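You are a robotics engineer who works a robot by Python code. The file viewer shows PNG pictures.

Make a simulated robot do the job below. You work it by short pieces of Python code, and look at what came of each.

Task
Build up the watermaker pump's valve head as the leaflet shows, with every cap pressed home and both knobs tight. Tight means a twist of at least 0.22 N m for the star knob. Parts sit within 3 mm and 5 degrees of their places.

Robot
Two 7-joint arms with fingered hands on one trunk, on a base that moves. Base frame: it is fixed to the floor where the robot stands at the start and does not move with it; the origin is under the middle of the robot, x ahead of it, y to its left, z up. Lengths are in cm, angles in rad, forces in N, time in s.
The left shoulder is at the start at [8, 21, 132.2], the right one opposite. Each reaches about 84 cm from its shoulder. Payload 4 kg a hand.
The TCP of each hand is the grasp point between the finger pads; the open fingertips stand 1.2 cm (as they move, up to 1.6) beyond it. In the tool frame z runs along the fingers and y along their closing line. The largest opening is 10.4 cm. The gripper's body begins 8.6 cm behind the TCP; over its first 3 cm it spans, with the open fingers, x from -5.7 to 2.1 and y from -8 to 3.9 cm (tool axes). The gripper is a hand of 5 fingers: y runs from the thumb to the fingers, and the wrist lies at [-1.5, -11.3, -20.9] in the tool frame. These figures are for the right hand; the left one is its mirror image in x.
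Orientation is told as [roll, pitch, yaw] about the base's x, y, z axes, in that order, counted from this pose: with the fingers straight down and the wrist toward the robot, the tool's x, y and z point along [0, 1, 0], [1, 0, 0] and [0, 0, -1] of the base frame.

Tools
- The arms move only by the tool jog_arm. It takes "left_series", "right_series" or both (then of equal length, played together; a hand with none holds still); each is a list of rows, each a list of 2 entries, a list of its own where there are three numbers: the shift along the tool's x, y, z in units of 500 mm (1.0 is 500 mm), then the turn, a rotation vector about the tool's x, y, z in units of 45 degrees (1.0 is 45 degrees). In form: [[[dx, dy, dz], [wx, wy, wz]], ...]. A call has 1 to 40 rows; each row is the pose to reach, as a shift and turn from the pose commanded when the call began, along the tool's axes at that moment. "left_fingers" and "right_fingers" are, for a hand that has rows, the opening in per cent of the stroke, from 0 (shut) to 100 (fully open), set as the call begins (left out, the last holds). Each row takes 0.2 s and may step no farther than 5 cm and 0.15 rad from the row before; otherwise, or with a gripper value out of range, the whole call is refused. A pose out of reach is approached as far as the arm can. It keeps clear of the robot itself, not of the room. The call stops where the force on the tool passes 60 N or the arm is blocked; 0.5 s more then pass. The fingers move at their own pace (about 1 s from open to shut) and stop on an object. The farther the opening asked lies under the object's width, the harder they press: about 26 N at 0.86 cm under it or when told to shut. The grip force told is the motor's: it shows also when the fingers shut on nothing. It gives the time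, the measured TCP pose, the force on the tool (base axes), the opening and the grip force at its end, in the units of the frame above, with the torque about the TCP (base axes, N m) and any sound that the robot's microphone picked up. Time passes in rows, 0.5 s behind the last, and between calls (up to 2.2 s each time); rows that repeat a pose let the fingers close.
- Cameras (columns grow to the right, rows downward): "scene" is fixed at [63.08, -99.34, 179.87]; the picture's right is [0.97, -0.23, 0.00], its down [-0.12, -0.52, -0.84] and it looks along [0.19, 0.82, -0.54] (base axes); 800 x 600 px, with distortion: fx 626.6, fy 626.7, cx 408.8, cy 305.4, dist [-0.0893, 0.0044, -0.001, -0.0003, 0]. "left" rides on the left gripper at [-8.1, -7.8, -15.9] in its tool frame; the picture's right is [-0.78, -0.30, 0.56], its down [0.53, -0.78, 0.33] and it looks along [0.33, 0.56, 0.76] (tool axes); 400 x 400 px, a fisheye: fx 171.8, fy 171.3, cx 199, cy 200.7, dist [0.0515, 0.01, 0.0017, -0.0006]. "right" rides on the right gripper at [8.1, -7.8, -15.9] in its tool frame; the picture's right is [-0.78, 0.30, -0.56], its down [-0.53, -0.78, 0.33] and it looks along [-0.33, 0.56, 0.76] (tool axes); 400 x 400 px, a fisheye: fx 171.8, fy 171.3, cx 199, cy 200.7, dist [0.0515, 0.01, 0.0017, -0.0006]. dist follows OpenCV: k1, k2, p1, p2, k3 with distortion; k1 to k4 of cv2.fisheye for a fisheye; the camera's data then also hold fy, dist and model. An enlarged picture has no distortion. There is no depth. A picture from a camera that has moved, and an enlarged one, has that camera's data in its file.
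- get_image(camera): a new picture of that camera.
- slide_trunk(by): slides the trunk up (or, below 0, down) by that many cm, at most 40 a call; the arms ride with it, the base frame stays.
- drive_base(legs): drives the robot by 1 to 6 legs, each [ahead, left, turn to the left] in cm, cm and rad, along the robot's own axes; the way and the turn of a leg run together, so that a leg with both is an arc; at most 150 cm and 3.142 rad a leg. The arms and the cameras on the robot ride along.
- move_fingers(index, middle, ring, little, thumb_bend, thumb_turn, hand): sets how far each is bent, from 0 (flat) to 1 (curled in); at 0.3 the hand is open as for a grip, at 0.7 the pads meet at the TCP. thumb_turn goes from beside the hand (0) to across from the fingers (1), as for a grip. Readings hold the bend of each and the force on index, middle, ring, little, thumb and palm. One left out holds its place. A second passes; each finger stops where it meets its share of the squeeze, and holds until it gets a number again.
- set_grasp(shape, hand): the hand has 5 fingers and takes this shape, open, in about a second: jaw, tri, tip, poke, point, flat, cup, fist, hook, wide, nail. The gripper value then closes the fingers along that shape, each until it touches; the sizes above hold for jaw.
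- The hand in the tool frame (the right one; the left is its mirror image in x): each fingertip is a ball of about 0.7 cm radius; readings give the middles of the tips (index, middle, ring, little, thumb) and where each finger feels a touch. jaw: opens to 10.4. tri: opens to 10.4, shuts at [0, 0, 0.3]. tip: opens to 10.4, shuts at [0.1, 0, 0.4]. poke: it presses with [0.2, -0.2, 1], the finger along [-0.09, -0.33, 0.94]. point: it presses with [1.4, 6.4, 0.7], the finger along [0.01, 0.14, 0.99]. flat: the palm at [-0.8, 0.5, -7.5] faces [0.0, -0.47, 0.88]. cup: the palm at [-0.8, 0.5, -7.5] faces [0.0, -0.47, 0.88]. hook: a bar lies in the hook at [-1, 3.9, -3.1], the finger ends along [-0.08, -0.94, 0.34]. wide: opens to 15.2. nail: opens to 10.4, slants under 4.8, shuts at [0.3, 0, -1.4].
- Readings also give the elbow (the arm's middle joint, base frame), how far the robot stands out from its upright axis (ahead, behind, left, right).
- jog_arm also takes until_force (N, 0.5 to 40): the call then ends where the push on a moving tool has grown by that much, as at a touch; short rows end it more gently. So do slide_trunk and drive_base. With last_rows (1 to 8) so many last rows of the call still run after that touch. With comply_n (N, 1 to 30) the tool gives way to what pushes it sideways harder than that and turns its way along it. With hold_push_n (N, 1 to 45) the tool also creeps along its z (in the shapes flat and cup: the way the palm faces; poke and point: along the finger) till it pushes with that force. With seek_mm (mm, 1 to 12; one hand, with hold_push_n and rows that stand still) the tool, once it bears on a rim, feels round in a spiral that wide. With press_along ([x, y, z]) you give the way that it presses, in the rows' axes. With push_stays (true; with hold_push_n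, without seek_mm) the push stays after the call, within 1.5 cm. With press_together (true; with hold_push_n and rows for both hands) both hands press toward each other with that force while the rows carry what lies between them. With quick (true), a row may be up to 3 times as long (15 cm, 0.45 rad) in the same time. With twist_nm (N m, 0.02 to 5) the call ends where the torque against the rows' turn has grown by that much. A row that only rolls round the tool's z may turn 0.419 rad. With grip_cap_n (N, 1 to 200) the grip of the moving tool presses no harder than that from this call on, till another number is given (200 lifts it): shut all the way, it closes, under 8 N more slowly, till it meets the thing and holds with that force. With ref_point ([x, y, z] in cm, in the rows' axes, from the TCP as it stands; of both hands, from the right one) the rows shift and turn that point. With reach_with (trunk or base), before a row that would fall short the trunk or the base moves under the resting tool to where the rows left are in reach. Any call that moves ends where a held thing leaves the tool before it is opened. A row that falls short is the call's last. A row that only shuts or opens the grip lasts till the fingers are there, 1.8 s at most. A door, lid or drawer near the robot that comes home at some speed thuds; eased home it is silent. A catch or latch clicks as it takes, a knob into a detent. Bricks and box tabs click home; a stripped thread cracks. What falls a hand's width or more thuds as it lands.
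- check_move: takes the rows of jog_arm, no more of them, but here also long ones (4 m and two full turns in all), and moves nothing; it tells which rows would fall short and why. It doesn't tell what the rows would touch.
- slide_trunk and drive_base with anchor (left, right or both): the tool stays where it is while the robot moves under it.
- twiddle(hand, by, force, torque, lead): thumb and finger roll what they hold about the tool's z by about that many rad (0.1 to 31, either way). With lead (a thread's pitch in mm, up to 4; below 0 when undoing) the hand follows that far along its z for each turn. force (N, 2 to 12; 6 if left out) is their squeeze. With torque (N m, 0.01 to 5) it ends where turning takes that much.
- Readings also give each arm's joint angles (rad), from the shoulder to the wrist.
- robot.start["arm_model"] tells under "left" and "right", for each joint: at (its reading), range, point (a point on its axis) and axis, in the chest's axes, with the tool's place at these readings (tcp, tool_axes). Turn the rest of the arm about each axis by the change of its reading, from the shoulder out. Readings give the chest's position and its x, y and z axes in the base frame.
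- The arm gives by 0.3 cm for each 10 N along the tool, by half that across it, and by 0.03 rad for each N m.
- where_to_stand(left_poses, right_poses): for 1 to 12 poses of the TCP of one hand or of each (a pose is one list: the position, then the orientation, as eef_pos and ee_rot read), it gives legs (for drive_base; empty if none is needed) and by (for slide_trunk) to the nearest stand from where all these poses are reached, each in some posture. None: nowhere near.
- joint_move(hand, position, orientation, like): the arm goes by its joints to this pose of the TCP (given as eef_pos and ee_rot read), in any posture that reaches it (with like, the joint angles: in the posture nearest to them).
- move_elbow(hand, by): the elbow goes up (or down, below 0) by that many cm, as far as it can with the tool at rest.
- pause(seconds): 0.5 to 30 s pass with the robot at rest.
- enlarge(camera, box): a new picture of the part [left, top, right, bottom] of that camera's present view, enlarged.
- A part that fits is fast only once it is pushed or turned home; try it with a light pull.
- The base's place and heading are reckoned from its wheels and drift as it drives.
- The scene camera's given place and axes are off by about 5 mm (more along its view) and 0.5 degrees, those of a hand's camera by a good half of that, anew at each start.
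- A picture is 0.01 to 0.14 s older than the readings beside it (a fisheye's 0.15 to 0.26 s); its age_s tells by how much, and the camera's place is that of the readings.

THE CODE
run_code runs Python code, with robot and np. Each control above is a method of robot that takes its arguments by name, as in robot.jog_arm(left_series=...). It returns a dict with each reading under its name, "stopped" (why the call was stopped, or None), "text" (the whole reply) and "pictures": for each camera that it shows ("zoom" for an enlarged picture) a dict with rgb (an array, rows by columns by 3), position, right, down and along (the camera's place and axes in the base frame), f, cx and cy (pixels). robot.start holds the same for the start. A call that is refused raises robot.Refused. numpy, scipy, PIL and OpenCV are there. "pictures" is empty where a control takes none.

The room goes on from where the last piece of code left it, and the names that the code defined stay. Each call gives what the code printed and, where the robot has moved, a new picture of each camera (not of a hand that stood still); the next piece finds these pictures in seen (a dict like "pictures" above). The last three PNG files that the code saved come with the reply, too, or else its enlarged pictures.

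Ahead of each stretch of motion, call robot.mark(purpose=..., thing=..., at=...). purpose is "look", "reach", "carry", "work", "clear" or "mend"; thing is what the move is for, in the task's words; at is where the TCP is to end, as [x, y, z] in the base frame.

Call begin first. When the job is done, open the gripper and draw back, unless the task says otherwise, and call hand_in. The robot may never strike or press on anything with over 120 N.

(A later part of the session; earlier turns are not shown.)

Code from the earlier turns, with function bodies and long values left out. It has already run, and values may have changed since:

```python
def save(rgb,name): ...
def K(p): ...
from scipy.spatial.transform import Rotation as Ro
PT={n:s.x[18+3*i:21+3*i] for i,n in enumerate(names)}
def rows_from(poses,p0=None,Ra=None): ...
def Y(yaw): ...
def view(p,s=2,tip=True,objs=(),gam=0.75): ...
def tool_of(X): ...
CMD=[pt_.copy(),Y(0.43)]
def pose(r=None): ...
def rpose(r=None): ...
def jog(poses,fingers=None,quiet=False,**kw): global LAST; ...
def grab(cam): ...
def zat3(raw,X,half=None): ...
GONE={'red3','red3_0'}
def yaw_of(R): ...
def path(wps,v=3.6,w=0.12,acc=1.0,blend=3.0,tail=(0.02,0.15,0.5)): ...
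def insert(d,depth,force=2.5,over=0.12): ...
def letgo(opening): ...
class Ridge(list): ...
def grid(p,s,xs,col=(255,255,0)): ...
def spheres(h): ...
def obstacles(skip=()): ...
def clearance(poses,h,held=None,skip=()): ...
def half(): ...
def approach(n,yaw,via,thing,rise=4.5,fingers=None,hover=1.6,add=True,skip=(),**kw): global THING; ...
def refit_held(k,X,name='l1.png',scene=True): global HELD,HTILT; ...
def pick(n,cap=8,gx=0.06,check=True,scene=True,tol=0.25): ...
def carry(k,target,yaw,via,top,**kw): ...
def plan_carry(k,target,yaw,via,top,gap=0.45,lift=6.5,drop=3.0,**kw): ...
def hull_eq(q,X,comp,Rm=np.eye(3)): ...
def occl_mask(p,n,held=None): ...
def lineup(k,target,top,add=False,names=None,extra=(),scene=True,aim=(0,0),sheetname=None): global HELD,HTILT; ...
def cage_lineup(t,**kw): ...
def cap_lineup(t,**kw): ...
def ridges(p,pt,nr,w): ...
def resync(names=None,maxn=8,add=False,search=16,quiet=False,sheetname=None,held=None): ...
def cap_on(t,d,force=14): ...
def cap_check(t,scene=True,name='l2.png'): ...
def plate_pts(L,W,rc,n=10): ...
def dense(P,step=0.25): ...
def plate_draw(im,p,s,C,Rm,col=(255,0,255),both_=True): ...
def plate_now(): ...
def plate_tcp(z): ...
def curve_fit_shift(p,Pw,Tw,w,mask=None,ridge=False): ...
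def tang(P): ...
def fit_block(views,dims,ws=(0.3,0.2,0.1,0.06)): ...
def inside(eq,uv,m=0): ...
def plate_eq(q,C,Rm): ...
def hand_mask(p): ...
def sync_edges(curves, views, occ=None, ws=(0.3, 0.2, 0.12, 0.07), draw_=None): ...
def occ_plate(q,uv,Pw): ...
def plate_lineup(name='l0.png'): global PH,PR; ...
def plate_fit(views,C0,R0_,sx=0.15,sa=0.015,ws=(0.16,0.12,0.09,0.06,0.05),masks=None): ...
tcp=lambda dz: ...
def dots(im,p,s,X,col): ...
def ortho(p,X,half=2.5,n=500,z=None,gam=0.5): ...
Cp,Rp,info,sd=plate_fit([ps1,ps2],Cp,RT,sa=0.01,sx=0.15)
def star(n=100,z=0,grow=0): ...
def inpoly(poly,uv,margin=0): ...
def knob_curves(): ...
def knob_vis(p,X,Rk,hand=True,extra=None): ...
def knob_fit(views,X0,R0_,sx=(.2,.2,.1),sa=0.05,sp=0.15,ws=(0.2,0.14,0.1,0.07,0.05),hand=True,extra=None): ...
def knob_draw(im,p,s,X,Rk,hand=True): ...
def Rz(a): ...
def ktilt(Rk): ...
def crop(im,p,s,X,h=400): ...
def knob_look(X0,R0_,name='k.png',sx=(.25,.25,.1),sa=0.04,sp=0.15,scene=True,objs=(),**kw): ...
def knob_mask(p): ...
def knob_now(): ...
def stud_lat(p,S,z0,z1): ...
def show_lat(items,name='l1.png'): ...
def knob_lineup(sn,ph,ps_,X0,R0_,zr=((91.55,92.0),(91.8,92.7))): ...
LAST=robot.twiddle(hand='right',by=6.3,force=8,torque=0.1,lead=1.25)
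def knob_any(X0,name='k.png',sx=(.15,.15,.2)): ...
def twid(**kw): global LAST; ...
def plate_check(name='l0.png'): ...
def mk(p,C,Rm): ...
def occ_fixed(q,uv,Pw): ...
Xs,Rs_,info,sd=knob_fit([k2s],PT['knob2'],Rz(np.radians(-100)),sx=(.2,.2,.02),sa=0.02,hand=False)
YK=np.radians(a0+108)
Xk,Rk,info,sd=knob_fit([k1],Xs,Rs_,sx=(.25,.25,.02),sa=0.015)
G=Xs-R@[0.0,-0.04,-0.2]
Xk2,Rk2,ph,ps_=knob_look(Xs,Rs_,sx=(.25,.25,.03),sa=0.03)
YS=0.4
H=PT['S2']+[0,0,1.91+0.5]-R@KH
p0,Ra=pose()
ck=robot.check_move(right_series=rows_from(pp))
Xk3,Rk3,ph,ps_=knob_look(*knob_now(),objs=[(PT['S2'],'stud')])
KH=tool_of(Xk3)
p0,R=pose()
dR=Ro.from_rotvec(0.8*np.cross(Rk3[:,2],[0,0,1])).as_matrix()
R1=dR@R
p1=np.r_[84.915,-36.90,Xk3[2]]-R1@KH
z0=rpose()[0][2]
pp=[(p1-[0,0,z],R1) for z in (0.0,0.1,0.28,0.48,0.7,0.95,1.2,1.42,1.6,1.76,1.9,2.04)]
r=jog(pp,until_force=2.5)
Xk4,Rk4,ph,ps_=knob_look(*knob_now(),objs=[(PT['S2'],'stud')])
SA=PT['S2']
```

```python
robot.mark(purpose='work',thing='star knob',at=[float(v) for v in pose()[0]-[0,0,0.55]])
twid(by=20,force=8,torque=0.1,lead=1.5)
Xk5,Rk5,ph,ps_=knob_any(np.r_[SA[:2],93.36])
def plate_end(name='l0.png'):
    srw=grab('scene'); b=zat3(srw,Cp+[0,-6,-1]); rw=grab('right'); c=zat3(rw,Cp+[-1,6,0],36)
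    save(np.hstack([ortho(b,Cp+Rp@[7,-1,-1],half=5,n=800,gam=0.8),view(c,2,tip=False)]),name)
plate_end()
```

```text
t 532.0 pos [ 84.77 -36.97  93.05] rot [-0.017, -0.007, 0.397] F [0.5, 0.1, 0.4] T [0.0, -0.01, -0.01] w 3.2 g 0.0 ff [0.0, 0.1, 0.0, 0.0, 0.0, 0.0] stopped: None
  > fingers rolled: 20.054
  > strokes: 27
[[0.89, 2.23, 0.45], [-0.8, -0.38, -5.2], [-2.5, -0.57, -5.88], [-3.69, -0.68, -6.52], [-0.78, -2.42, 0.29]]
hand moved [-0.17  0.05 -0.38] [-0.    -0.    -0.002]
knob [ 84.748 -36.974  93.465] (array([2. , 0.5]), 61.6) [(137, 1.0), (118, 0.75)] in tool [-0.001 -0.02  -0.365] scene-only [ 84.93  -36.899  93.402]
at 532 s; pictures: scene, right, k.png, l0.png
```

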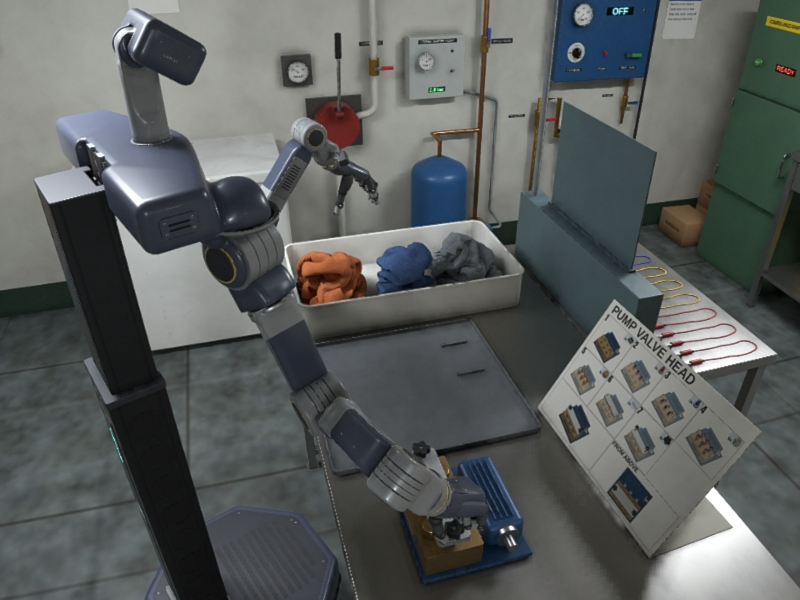

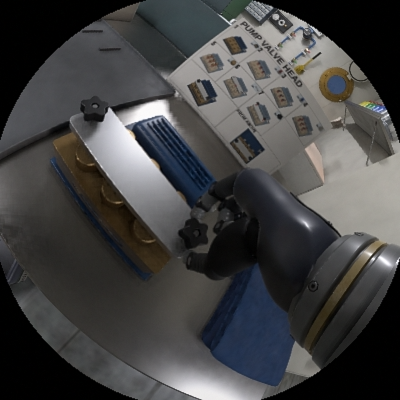

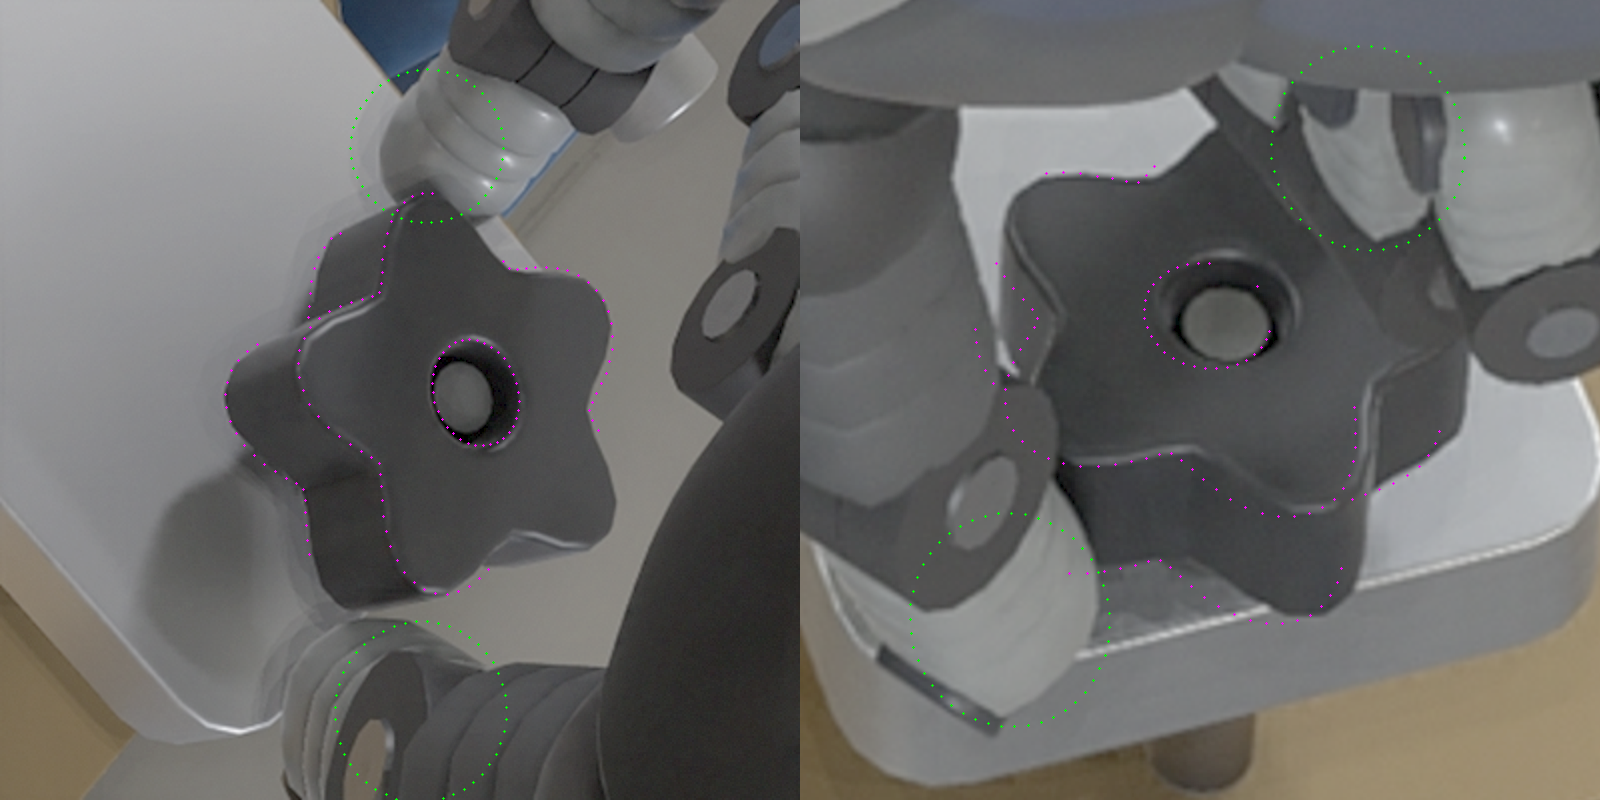

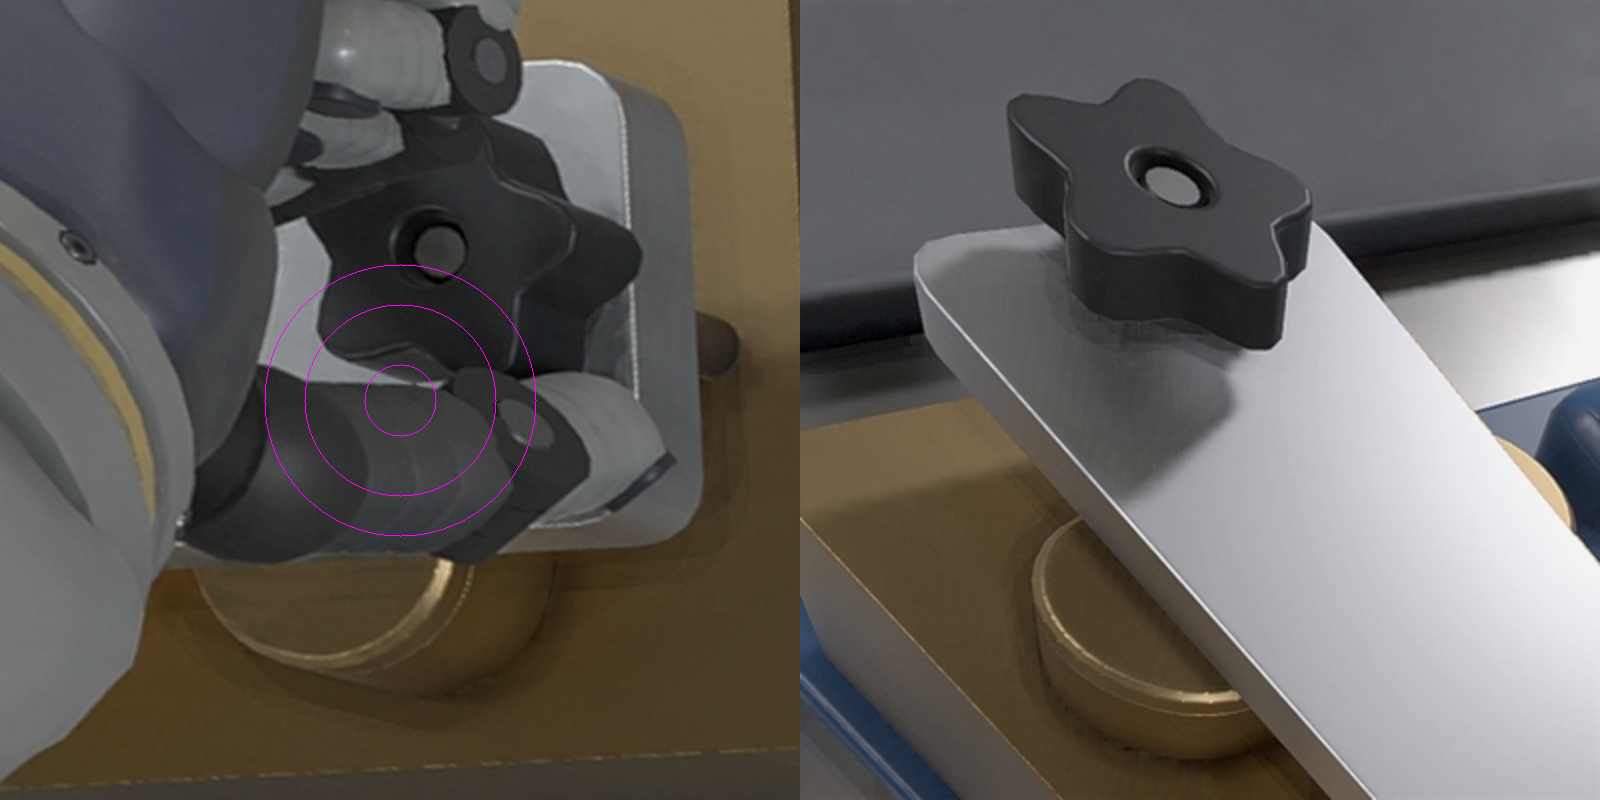

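```python
twid(by=9,force=8,torque=0.1,lead=1.5)
def knob_any(X0,name='k.png',sx=(.15,.15,.2)):
    ph=zat3(grab('right'),X0-[0,0,1.0],30); ps_=zat3(grab('scene'),X0-[0,0,1.0]); best=[]
    for a in np.radians(np.arange(0,72,12)):
        X,Rk,info,sd=knob_fit([ps_],X0,Rz(a),sx=(.05,.005,.15),sa=0.005,sp=0.2,ws=(0.25,0.15,0.08,0.05))
        best.append((info[0][1],X,Rk))
    sc_,Xs,Rs=max(best,key=lambda b:b[0])
    Xh,Rh,info,sd=knob_fit([ph],Xs,Rs,sx=(.3,.3,.1),sa=0.01,sp=0.1,ws=(0.35,0.25,0.15,0.08,0.05))
    print('scene',Xs,ktilt(Rs),sc_,'hand',Xh,ktilt(Rh),info,'in tool',tool_of(Xh))
    save(np.hstack([knob_draw(view(ph,2,gam=0.55),ph,2,Xh,Rh),crop(knob_draw(view(ps_,4,gam=0.55),ps_,4,Xs,Rs),ps_,4,Xs-[0,0,1])]),name)
    return Xs,Rs,Xh,Rh
Xs,Rs,Xh,Rh=knob_any(np.r_[SA[:2],93.28]); plate_end()
```

```text
t 547.0 pos [ 84.98 -36.96  93.  ] rot [-0.02, -0.006, 0.397] F [0.5, -0.5, -0.1] T [0.05, 0.05, 0.01] w 3.68 g 0.1 ff [0.0, 0.0, 0.0, 0.0, 0.0, 0.0] stopped: the twist at the wrist rose to the torque asked for
  > fingers rolled: 4.276
  > strokes: 6
  > stopped: the twist at the wrist rose to the torque asked for
[[-0.09, 2.49, 0.34], [-0.93, -0.36, -5.07], [-2.47, -0.63, -5.81], [-3.74, -0.73, -6.45], [-0.14, -2.72, 0.28]]
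hand moved [ 0.21  0.01 -0.05] [-0.003 -0.    -0.   ]
scene [ 84.932 -36.899  93.315] (array([0., 0.]), 23.6) 0.97 hand [ 84.983 -36.924  93.258] (array([ 0.3, -0. ]), 24.6) [(143, 1.0)] in tool [ 0.028  0.017 -0.209]
at 547 s; pictures: scene, right, k.png, l0.png
```

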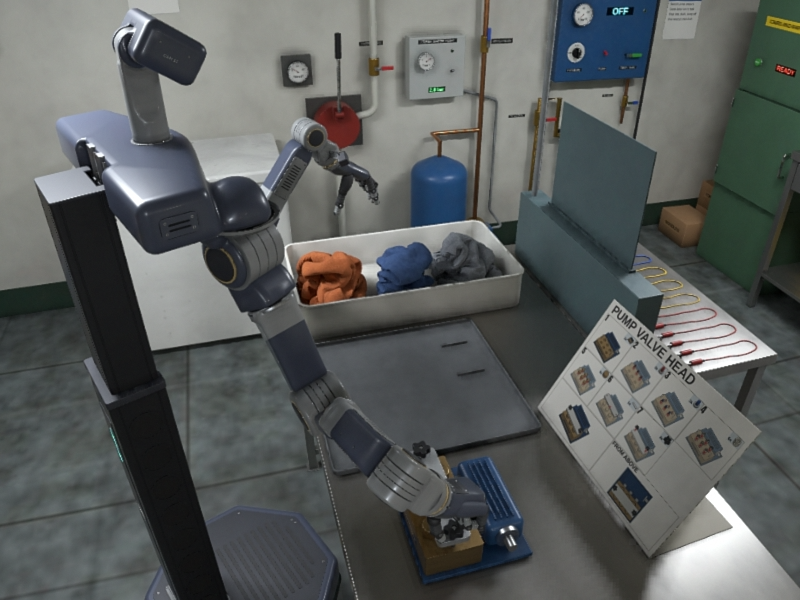

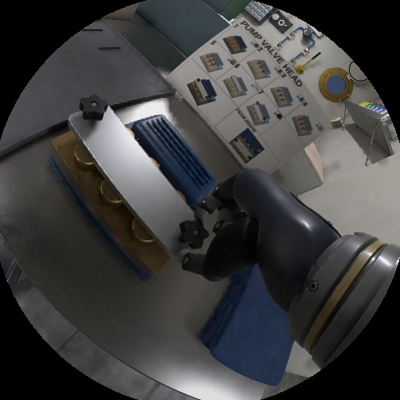

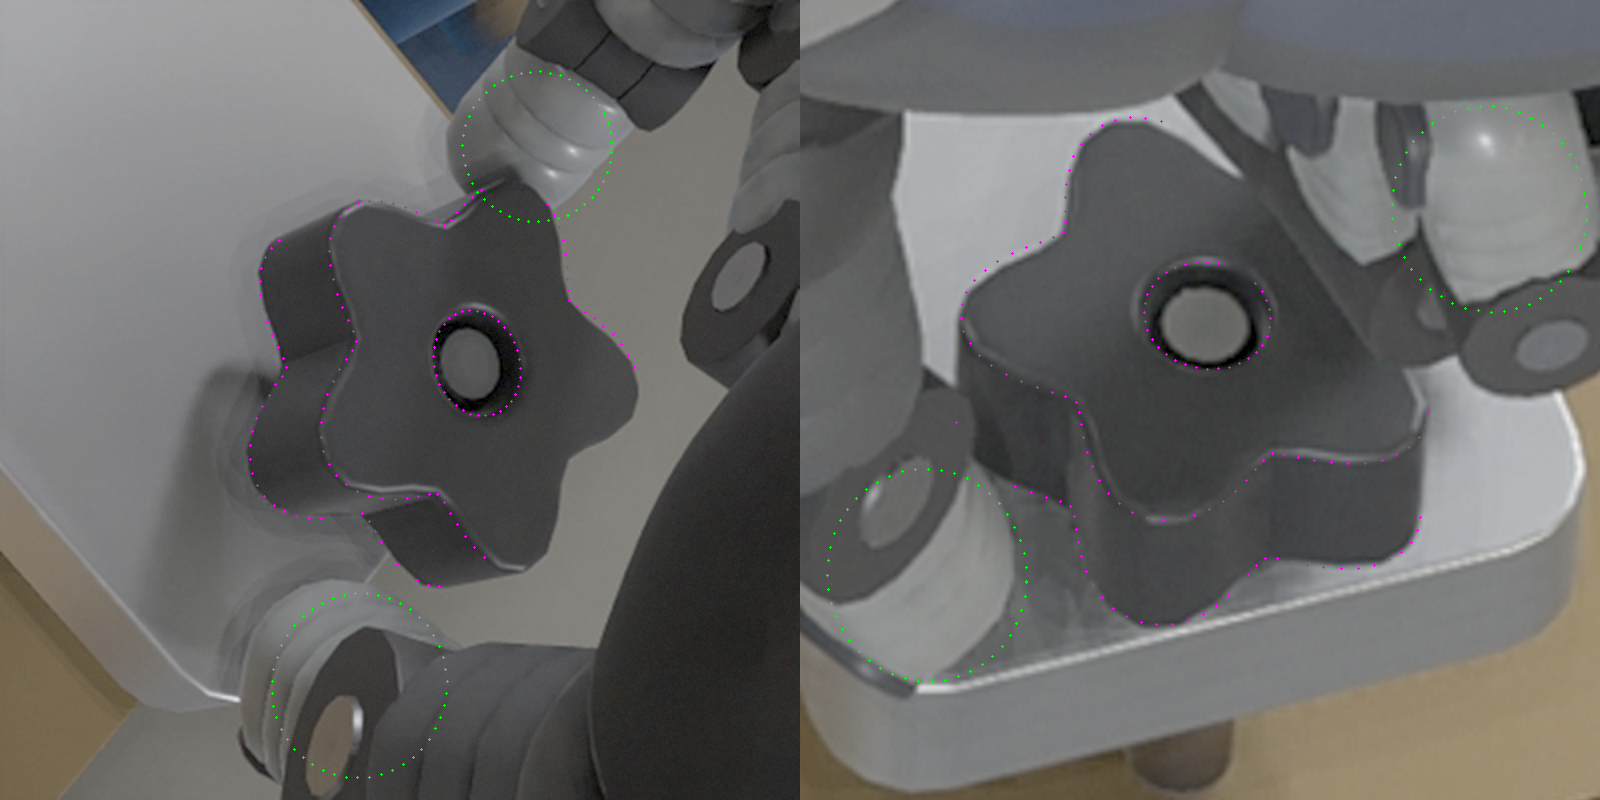

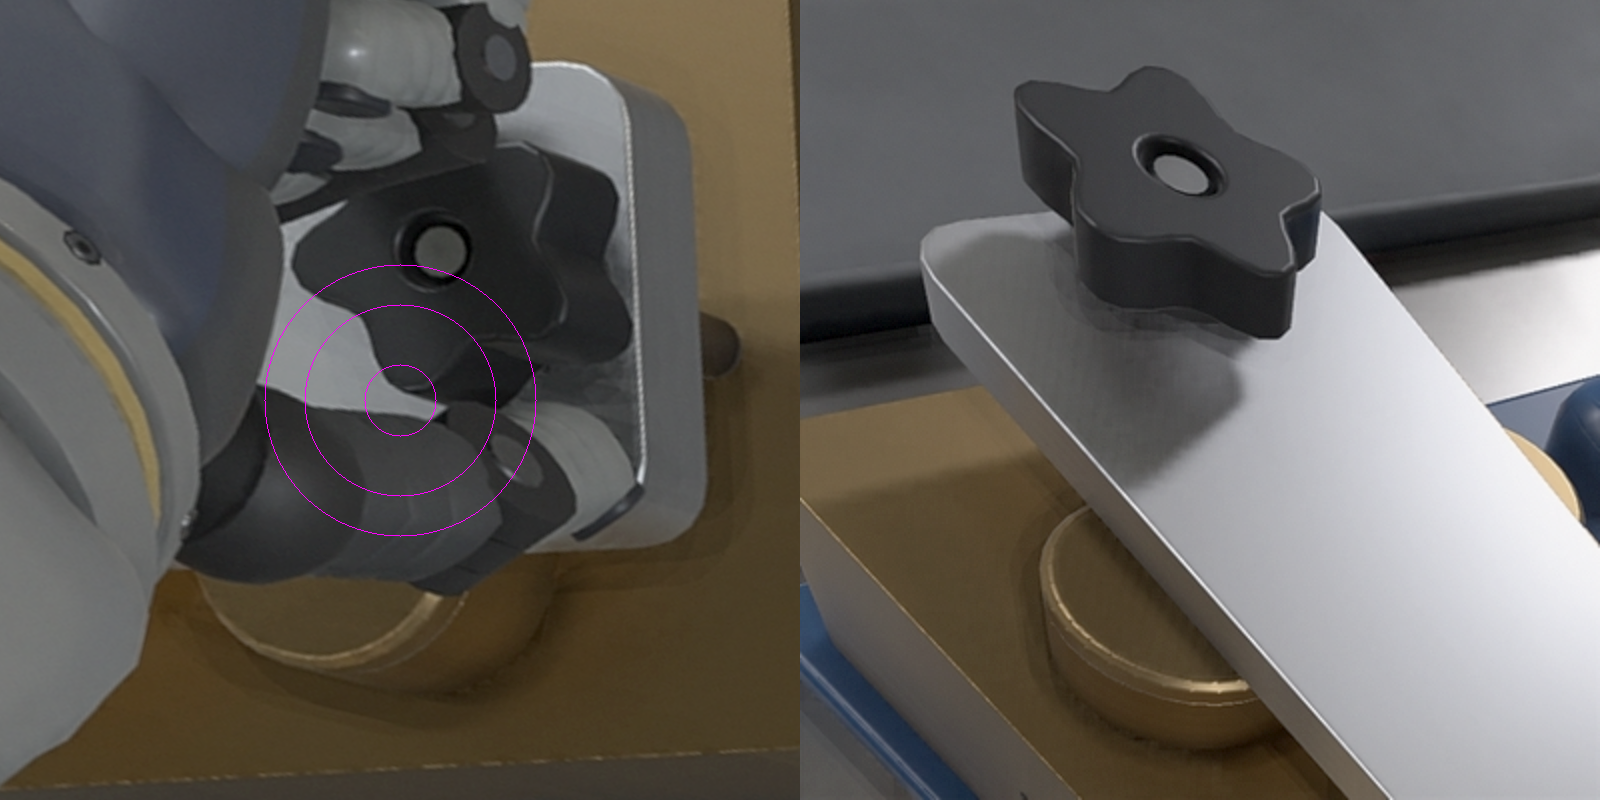

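```python
def tighten(Xc,ang,twist,step=0.035):
    p0,R=pose(); n=min(40,int(np.ceil(ang/step))); y0=yaw_of(rpose()[1])
    pp=[]
    for a in np.arange(1,n+1)*step:
        Q=Rz(-a); pp.append((Xc+Q@(p0-Xc)-[0,0,a*0.15/6.28],Q@R))
    r=jog(pp,twist_nm=twist); print('turned',round(y0-yaw_of(rpose()[1]),3),'tips',r['right_fingertips'][0],r['right_fingertips'][4]); return r
robot.mark(purpose='work',thing='star knob',at=[float(v) for v in pose()[0]])
r=jog([pose()],fingers=0,grip_cap_n=26); print(r['right_fingertips'])
r=tighten(Xh,1.4,0.30)
Xs,Rs,Xh2,Rh=knob_any(np.r_[SA[:2],93.28])
```

```text
t 548.1 pos [ 84.93 -36.98  92.98] rot [-0.021, -0.006, 0.397] F [-1.3, -0.6, 0.6] T [-0.01, -0.01, 0.01] w 2.95 g 12.3 ff [3.9, 0.0, 0.0, 0.0, 4.3, 0.1] stopped: None
  > right joints allow a turn about the tool's z of: [4.538, -2.269]
   read-cmd [-0.05 -0.02 -0.07]
[[0.05, 2.44, 0.35], [-0.91, -0.42, -4.72], [-2.53, -0.72, -5.58], [-3.68, -0.7, -6.2], [0.0, -1.88, 0.29]]
t 552.8 pos [ 84.88 -37.14  92.82] rot [-0.025, -0.008, -0.063] F [1.1, -3.0, -0.1] T [-0.01, -0.08, 0.32] w 2.65 g 25.9 ff [26.5, 0.0, 0.1, 0.1, 27.1, 0.0] stopped: stopped in row 16 (right hand): the torque grew by the amount asked; the commanded pose is now the measured one
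  > right joints allow a turn about the tool's z of: [4.014, -2.793]
  > stopped in row 16 (right hand): the torque grew by the amount asked; the commanded pose is now the measured one
   read-cmd [0. 0. 0.]
turned 0.46 tips [0.31, 2.17, 0.41] [0.12, -1.81, 0.33]
scene [ 84.938 -36.899  93.295] (array([-0.,  0.]), 1.8) 1.0 hand [ 84.855 -36.851  93.196] (array([ 0.1, -0.2]), 2.1) [(117, 1.0)] in tool [ 0.277 -0.04  -0.383]
at 553 s; pictures: scene, right, k.png
```

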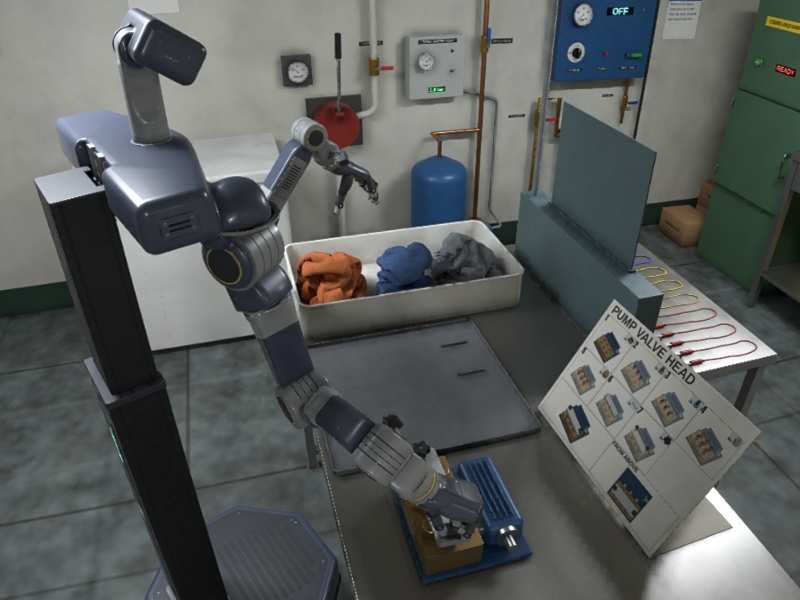

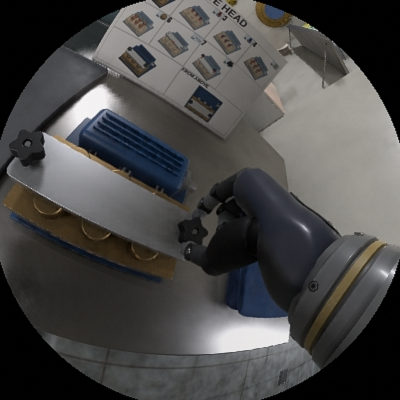

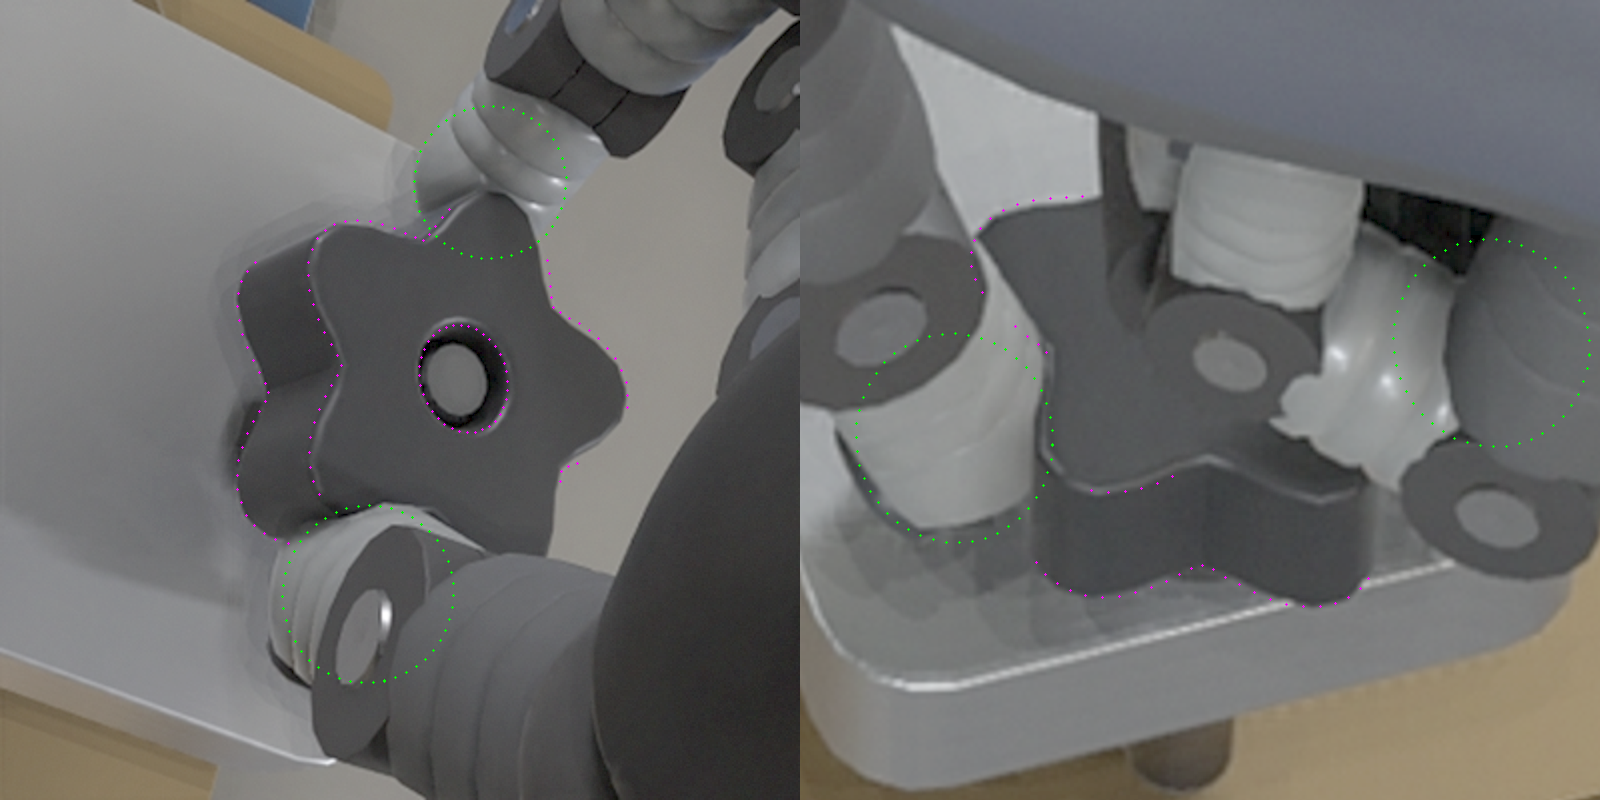

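```python
THING='star knob'
SA=PT['S1']; Xs1=np.r_[SA[:2],93.27]
CMD[0]=CMD[0]+(Xs-[0,0,0.035]-Xh2)
letgo(5.0); print(LAST['right_wrist_torque'])
c=zat3(grab('right'),Xs1-[0,0,.5],30); X1,R1k,info,sd=knob_fit([c],Xs1,Rz(np.radians(63)),sx=(.3,.3,.03),sa=0.01,ws=(0.35,0.25,0.15,0.08,0.05)); print('knob1',X1,ktilt(R1k),info)
YK=np.radians(ktilt(R1k)[1]-36); assert 0.3<YK<0.65
R=Y(YK); G=Xs1-R@[0,-0.04,-0.22]; p0,Ra=pose()
pp=path([(p0+[0,0,3.6],Ra),(G+[0,0,3.6],R),(G,R)],blend=1.6,v=3.0,acc=0.8)
print(len(pp),np.array([q[0] for q in pp]).round(1).tolist())
ck=robot.check_move(right_series=rows_from(pp)); print(ck['text'].split('right fingertips')[0].strip())
assert 'every row is in reach' in ck['text'] and max(LAST['right_finger forces'])<1
robot.mark(purpose='reach',thing='star knob',at=[float(v) for v in G])
r=jog(pp); print(r['right_joint angles'])
Xs,Rs,Xh,Rh=knob_any(Xs1)
```

```text
opened 5.05 [0.0, 0.0, 0.0, 0.1, 0.0, 0.0] [0.5, -0.3, -0.1]
[-0.02, -0.03, 0.03]
knob1 [ 83.876 -18.33   93.25 ] (array([0.1, 0.4]), 64.3) [(175, 0.79)]
16 [[85.0, -37.2, 93.4], [85.0, -37.2, 94.6], [84.9, -36.5, 96.4], [84.8, -33.9, 96.5], [84.7, -31.2, 96.5], [84.5, -28.5, 96.6], [84.4, -25.8, 96.6], [84.2, -23.1, 96.6], [84.1, -20.3, 96.6], [84.0, -18.3, 96.0], [84.0, -18.1, 94.4], [84.0, -18.1, 93.6], [84.0, -18.1, 93.2], [84.0, -18.1, 93.1], [84.0, -18.1, 93.1], [84.0, -18.1, 93.0]]
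every row is in reach
t 557.6 pos [ 84.25 -17.91  93.05] rot [-0.002, 0.002, 0.485] F [-0.3, 0.4, 0.0] T [0.01, 0.01, 0.0] w 5.04 g 0.0 ff [0.1, 0.0, 0.0, 0.0, 0.0, 0.1] stopped: None
  > right joints allow a turn about the tool's z of: [2.269, -0.524]
   read-cmd [0.257 0.195 0.   ]
[0.792, -0.03, 0.408, 1.934, 0.621, -1.656, -1.119]
scene [ 83.964 -18.124  93.277] (array([-0.,  0.]), -8.7) 1.0 hand [ 83.799 -18.338  93.181] (array([0.2, 0. ]), -9.0) [(150, 1.0)] in tool [-0.114 -0.281 -0.131]
at 558 s; pictures: scene, right, k.png
```

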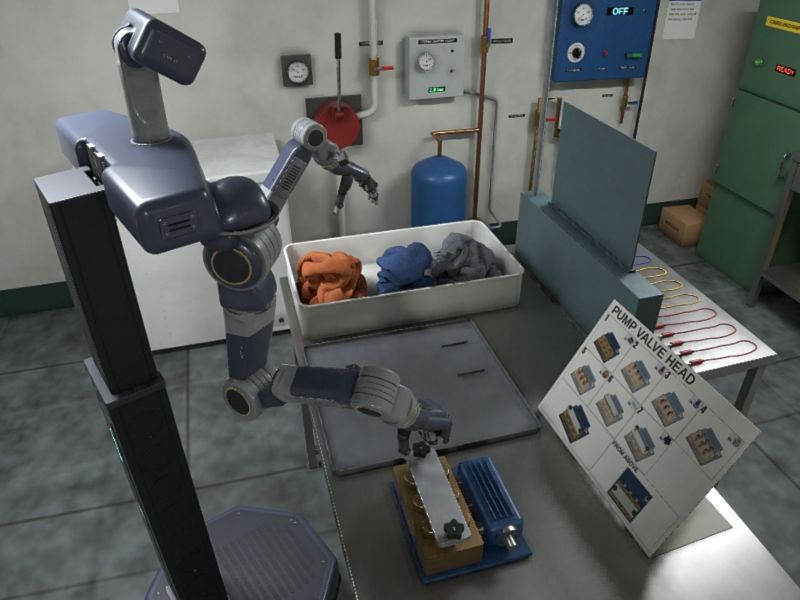

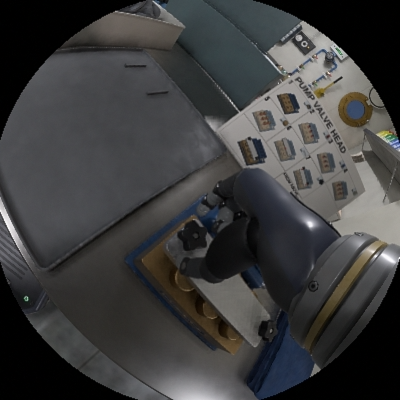

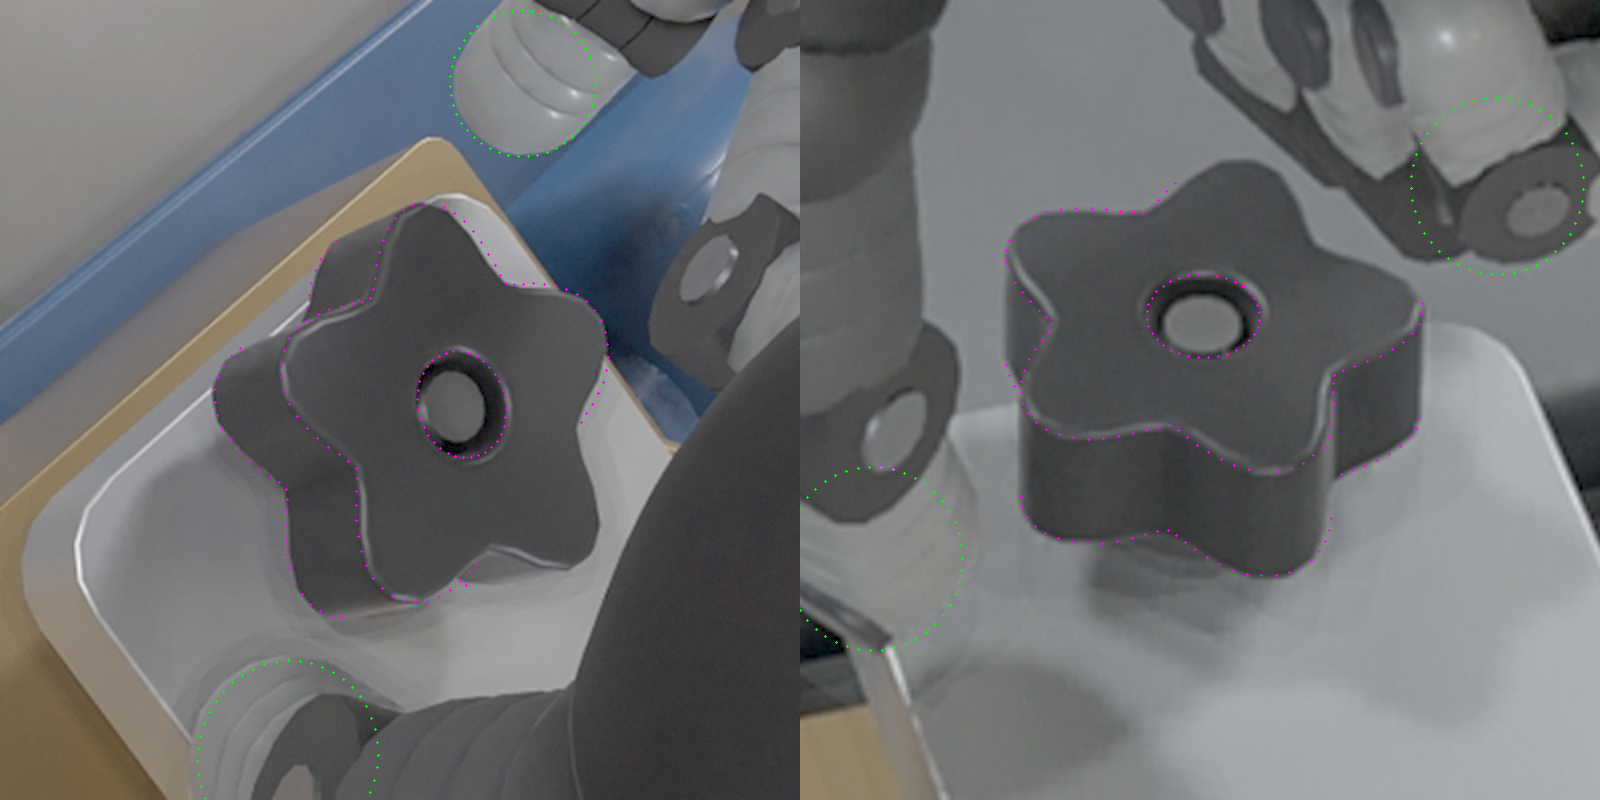

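```python
CMD[0]=CMD[0]+(Xs-Xh); R=pose()[1]; G=Xs-R@[0.03,-0.04,-0.2]
r=jog([(G,R),(G,R),(G,R),(G,R)],fingers=0,grip_cap_n=26); print(r['right_fingertips'])
robot.mark(purpose='work',thing='star knob',at=[float(v) for v in G])
r=tighten(Xs,1.4,0.30)
Xs,Rs,Xh2,Rh=knob_any(Xs1)
```

```text
t 559.0 pos [ 83.91 -18.2   93.  ] rot [-0.002, 0.002, 0.482] F [0.1, -2.2, -0.4] T [0.0, 0.0, -0.09] w 2.73 g 24.8 ff [12.1, 0.0, 0.0, 0.1, 12.7, 0.0] stopped: None
  > right joints allow a turn about the tool's z of: [2.269, -0.524]
   read-cmd [-0.104 -0.068 -0.077]
[[0.11, 1.87, 0.35], [-0.77, -0.39, -4.88], [-2.47, -0.7, -5.69], [-3.51, -0.8, -6.33], [0.11, -2.16, 0.28]]
t 565.6 pos [ 83.91 -18.2   92.98] rot [0.002, 0.001, -0.108] F [0.4, 1.2, 0.8] T [0.03, 0.0, 0.28] w 2.36 g 26.3 ff [27.4, 0.1, 0.0, 0.1, 24.1, 0.0] stopped: stopped in row 19 (right hand): the torque grew by the amount asked; the commanded pose is now the measured one
  > right joints allow a turn about the tool's z of: [1.571, -1.047]
  > stopped in row 19 (right hand): the torque grew by the amount asked; the commanded pose is now the measured one
   read-cmd [0. 0. 0.]
turned 0.59 tips [-0.01, 1.82, 0.26] [0.07, -2.11, 0.28]
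scene [ 83.972 -18.124  93.28 ] (array([0., 0.]), 32.5) 0.95 hand [ 84.014 -18.147  93.201] (array([ 0.1, -0.2]), 32.1) [(131, 1.0)] in tool [ 0.065  0.097 -0.221]
at 566 s; pictures: scene, right, k.png
```

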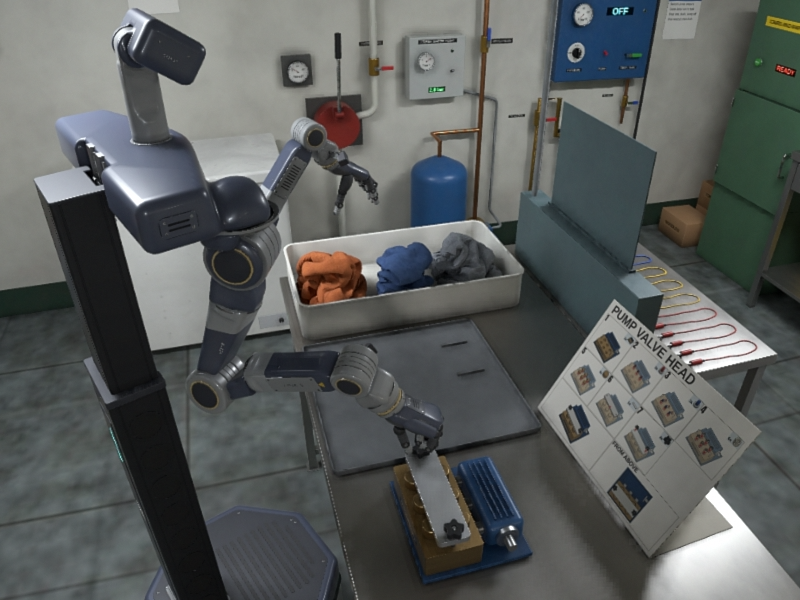

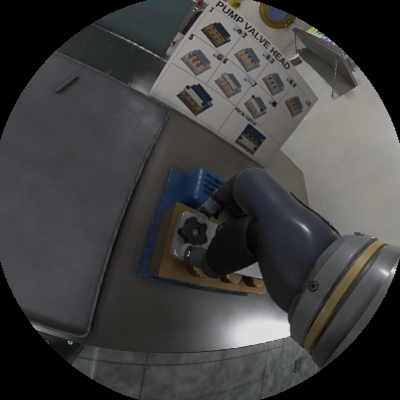

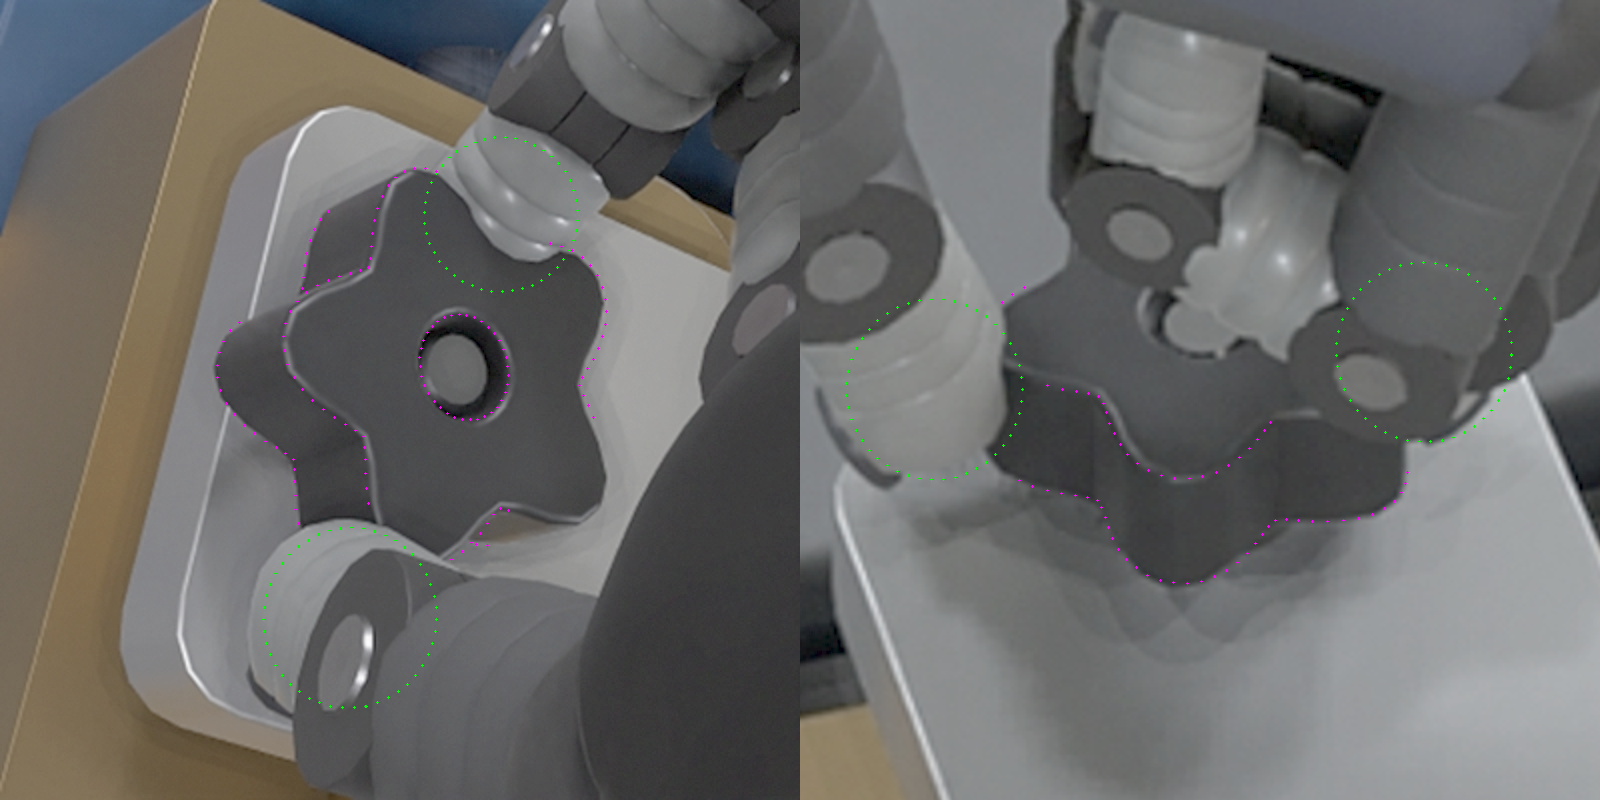

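```python
p0,R=pose(); pp=[]
for a in (0.03,0.06,0.085,0.085,0.085):
    Q=Rz(-a); pp.append((Xh2+Q@(p0-Xh2),Q@R))
r=jog(pp,twist_nm=0.1)
Xs,Rs,Xh2,Rh=knob_any(Xs1)
```

```text
t 568.0 pos [ 83.91 -18.17  92.98] rot [0.003, 0.004, -0.186] F [0.7, 2.8, 0.9] T [0.01, -0.03, 0.32] w 2.36 g 26.1 ff [29.3, 0.0, 0.1, 0.0, 24.6, 0.0] stopped: None
  > right joints allow a turn about the tool's z of: [1.571, -1.222]
   read-cmd [0.004 0.021 0.   ]
scene [ 83.975 -18.124  93.285] (array([0., 0.]), 29.6) 0.92 hand [ 84.023 -18.181  93.203] (array([ 0.1, -0.2]), 28.5) [(132, 1.0)] in tool [ 0.032  0.113 -0.223]
at 568 s; pictures: scene, right, k.png
```

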